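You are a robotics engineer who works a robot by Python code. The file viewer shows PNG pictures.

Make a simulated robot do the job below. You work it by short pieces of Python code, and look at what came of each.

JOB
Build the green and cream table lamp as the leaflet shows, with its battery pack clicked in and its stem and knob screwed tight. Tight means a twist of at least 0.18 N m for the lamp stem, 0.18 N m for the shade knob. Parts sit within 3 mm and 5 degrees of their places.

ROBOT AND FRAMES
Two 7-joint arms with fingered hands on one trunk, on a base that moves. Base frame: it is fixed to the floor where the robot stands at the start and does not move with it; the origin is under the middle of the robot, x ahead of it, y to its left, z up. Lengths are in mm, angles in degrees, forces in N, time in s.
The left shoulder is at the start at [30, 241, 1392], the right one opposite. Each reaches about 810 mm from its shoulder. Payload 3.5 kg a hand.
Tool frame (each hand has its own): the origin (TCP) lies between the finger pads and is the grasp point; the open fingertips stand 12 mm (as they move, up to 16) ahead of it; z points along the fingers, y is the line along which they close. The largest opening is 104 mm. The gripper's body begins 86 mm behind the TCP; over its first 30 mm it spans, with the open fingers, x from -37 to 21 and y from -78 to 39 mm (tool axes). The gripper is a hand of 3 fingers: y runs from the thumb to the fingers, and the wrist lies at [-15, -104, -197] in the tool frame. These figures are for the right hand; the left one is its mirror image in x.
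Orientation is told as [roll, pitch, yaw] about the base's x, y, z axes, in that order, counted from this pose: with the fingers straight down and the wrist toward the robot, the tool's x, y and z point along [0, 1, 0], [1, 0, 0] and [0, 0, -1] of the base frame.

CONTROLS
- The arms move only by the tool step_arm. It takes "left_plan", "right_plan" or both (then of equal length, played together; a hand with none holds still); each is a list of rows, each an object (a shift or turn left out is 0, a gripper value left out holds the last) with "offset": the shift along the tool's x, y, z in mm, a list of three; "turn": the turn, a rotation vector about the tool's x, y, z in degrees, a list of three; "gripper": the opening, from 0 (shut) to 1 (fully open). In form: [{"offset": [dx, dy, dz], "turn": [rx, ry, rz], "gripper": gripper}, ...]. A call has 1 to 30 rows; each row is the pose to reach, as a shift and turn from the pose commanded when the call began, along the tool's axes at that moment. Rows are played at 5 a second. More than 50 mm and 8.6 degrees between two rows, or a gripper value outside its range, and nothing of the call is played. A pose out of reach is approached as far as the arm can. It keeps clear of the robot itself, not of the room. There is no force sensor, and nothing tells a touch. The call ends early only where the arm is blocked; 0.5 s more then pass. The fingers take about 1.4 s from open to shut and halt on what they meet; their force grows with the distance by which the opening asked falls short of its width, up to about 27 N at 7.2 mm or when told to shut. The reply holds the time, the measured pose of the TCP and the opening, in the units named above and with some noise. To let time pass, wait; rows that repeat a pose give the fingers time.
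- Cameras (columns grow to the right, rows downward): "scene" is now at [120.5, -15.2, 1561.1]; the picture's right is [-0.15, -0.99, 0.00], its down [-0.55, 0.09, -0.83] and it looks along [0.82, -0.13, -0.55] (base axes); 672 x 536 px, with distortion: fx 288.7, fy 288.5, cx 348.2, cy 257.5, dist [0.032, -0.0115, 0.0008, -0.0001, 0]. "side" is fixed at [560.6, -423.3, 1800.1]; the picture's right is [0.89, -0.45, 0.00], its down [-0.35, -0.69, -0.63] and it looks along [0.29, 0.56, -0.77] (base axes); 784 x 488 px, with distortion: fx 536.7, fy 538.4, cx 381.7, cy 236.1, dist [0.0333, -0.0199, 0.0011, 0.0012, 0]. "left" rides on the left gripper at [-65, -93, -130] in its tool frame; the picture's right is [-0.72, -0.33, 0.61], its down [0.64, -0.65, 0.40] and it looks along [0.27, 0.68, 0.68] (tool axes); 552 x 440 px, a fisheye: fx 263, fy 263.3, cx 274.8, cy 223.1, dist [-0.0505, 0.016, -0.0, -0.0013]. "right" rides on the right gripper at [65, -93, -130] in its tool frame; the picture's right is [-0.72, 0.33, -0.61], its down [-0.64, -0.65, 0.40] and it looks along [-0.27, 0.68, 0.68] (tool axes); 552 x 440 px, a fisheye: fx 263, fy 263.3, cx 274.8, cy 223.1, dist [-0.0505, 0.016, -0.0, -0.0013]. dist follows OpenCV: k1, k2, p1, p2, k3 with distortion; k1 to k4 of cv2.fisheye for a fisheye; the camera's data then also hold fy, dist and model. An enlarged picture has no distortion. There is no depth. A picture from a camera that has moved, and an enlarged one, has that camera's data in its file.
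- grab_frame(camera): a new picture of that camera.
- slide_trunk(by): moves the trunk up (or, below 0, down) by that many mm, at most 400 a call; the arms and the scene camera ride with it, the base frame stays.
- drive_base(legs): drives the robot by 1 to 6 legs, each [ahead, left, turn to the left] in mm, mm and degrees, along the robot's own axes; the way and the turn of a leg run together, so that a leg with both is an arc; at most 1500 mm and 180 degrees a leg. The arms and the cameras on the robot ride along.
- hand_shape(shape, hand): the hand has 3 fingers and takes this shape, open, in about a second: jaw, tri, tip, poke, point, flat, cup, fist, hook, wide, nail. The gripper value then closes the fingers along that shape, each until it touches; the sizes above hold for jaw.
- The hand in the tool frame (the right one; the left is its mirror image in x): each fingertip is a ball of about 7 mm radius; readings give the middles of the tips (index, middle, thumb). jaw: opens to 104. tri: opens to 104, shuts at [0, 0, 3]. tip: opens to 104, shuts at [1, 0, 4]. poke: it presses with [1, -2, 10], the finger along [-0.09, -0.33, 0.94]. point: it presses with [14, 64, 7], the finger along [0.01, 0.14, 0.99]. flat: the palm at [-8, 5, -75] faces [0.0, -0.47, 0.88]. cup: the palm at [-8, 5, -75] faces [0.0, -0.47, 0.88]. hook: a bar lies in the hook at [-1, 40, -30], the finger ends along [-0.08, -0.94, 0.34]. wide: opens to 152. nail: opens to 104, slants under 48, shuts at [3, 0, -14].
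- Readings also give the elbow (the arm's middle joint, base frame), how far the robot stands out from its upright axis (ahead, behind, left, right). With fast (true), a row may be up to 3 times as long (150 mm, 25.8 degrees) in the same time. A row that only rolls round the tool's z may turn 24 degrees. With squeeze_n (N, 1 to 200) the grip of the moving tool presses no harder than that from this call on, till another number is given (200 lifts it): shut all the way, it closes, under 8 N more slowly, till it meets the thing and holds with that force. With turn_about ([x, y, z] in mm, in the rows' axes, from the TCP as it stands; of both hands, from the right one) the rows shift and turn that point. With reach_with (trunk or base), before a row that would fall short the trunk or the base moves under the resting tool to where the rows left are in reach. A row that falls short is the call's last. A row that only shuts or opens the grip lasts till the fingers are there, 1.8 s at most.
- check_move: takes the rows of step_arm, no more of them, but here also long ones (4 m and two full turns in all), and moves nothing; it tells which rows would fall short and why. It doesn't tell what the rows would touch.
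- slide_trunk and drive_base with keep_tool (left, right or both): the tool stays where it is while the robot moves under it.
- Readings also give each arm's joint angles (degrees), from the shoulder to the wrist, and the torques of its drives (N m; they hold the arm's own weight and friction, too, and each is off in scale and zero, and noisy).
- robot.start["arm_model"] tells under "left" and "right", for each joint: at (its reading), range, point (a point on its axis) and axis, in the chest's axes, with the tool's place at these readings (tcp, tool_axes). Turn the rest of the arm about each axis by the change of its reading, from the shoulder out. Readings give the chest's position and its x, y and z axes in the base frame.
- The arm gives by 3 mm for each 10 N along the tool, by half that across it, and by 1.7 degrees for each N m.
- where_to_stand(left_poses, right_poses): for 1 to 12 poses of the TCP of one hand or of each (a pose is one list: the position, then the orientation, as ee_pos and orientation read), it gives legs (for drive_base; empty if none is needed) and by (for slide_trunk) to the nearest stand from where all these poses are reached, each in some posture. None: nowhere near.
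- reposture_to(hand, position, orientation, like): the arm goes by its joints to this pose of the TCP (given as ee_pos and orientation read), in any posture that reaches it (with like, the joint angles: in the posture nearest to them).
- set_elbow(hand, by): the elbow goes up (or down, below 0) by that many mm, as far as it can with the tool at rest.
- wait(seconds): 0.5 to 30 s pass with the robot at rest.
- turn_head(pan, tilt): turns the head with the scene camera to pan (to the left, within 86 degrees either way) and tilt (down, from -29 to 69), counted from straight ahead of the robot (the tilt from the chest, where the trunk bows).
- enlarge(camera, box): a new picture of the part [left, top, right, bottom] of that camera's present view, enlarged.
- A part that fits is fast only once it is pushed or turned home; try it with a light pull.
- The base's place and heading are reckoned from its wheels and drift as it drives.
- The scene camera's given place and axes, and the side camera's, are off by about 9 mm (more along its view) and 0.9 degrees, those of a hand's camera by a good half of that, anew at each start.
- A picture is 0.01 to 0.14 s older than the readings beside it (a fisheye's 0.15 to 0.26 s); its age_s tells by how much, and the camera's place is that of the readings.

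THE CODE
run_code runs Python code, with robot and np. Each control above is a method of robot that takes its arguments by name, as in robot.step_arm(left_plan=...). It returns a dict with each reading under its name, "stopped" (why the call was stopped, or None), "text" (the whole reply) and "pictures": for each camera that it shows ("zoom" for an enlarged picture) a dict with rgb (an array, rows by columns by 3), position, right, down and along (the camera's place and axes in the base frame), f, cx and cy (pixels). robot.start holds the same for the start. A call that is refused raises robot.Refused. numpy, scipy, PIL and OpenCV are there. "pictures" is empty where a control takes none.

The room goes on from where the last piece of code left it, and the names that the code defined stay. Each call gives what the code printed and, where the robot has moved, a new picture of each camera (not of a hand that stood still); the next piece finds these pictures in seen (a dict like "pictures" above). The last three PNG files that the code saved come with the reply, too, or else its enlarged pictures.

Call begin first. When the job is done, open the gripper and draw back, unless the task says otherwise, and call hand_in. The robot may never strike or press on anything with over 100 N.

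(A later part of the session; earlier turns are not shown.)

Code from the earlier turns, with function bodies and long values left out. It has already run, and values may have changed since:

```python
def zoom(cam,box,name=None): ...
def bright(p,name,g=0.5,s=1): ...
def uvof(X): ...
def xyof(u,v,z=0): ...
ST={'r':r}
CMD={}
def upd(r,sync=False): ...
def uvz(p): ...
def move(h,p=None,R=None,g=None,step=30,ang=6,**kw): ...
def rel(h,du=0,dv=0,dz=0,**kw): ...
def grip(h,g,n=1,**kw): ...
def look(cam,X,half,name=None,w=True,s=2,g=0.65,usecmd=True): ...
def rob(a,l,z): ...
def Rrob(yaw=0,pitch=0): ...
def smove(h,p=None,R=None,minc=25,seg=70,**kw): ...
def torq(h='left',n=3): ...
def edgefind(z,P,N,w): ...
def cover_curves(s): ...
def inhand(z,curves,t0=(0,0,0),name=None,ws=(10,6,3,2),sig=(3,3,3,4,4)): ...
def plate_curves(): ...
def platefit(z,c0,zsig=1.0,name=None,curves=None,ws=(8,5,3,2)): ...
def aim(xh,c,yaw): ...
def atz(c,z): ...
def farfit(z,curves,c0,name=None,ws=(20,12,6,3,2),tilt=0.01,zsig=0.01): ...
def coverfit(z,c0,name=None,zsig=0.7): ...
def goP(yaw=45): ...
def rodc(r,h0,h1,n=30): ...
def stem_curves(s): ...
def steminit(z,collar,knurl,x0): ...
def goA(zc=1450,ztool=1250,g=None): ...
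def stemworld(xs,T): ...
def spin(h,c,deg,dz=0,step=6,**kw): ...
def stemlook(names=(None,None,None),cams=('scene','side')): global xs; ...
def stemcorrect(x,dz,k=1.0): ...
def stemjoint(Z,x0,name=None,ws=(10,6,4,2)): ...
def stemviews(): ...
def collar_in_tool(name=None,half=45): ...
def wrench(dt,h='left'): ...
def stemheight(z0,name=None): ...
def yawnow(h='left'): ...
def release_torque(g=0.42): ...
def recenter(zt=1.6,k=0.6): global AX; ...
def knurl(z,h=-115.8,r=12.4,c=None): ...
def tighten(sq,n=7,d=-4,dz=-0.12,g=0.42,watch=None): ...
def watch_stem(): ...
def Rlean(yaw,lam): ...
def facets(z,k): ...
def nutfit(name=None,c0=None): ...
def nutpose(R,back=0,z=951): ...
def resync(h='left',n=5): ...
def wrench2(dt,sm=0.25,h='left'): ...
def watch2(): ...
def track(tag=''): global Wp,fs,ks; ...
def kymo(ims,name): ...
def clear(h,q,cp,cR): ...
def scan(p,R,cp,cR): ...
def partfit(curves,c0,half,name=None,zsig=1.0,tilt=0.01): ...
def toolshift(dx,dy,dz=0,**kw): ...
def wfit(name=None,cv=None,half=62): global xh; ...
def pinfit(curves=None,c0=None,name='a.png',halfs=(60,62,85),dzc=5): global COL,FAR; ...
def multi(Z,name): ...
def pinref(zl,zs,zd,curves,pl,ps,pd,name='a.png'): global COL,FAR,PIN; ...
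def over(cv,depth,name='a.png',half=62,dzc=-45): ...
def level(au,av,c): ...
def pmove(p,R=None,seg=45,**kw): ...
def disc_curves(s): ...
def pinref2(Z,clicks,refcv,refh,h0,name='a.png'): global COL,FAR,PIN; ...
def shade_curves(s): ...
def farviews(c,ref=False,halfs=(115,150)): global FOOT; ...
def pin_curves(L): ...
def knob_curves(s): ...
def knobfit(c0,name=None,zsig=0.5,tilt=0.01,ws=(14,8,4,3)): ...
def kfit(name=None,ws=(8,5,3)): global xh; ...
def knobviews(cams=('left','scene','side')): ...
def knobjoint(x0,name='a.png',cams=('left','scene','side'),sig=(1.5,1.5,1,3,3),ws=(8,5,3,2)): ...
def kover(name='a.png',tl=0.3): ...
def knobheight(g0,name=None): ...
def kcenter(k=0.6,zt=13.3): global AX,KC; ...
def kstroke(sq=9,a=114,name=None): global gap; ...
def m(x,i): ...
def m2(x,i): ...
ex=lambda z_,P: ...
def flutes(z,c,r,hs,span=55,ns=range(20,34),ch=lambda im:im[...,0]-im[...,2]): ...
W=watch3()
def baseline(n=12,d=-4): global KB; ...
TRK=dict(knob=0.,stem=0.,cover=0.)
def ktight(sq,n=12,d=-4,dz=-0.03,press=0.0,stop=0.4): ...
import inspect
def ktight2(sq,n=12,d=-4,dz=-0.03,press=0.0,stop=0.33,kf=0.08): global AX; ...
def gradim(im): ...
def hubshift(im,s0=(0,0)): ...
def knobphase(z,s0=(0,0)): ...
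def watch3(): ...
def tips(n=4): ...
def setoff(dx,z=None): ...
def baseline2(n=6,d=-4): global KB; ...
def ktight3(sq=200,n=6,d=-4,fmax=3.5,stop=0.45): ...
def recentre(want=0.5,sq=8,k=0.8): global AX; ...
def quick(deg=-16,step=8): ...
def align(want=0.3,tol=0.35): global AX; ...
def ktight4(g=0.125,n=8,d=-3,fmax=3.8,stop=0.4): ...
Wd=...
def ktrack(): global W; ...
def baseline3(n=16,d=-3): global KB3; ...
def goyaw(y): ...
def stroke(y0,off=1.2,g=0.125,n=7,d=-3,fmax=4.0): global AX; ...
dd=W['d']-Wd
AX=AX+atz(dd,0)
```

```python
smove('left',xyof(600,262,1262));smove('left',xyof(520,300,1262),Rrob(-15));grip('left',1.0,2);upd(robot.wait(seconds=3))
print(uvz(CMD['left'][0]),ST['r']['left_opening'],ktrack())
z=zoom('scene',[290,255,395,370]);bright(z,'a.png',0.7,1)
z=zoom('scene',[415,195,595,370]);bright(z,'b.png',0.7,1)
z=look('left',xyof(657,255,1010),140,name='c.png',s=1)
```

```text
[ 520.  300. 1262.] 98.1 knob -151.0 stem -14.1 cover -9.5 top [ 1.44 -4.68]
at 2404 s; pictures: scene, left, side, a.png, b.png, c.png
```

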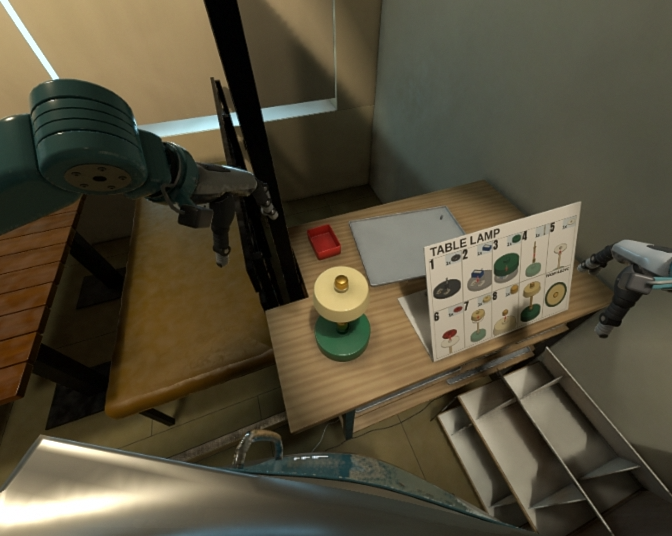

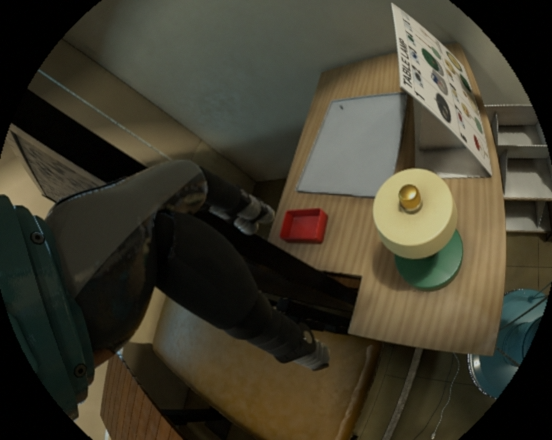

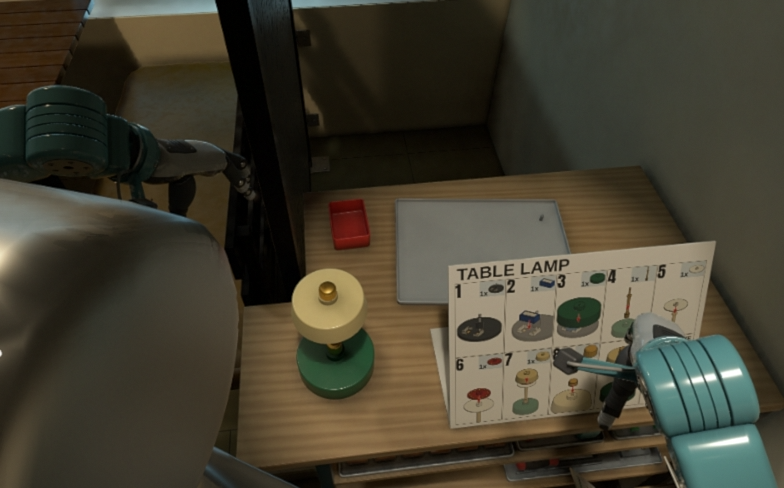

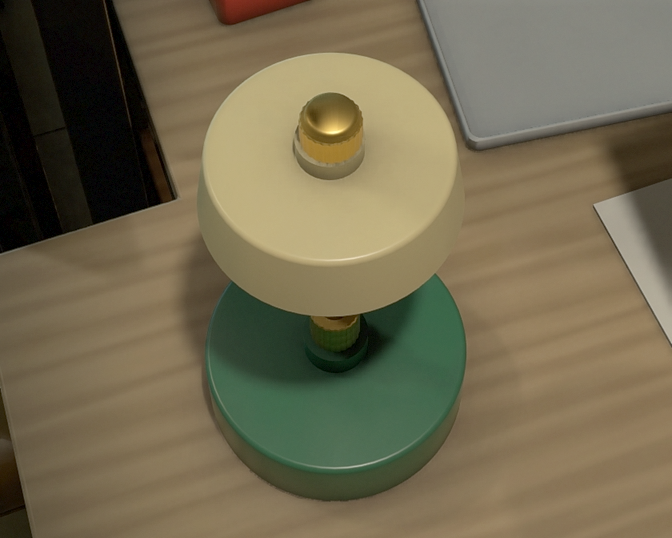

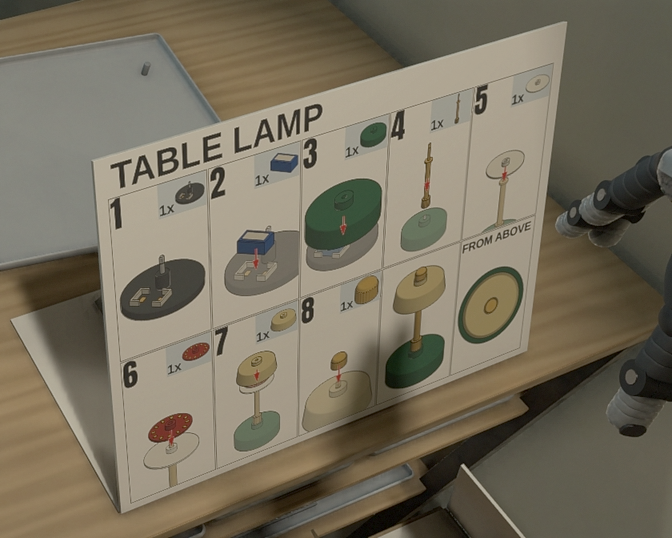

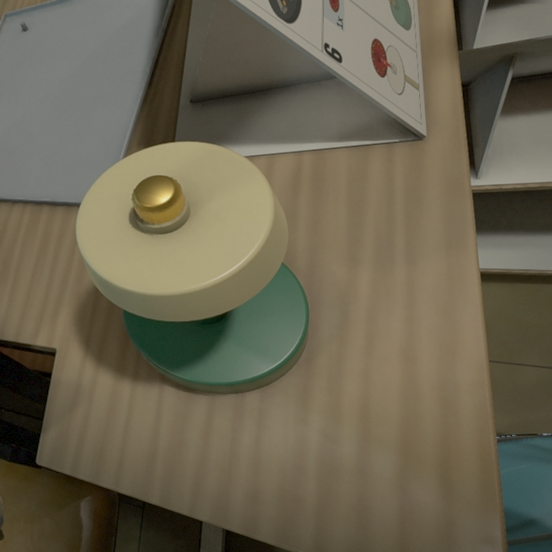

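Request:
hand_in()

```text
Handed in.
```

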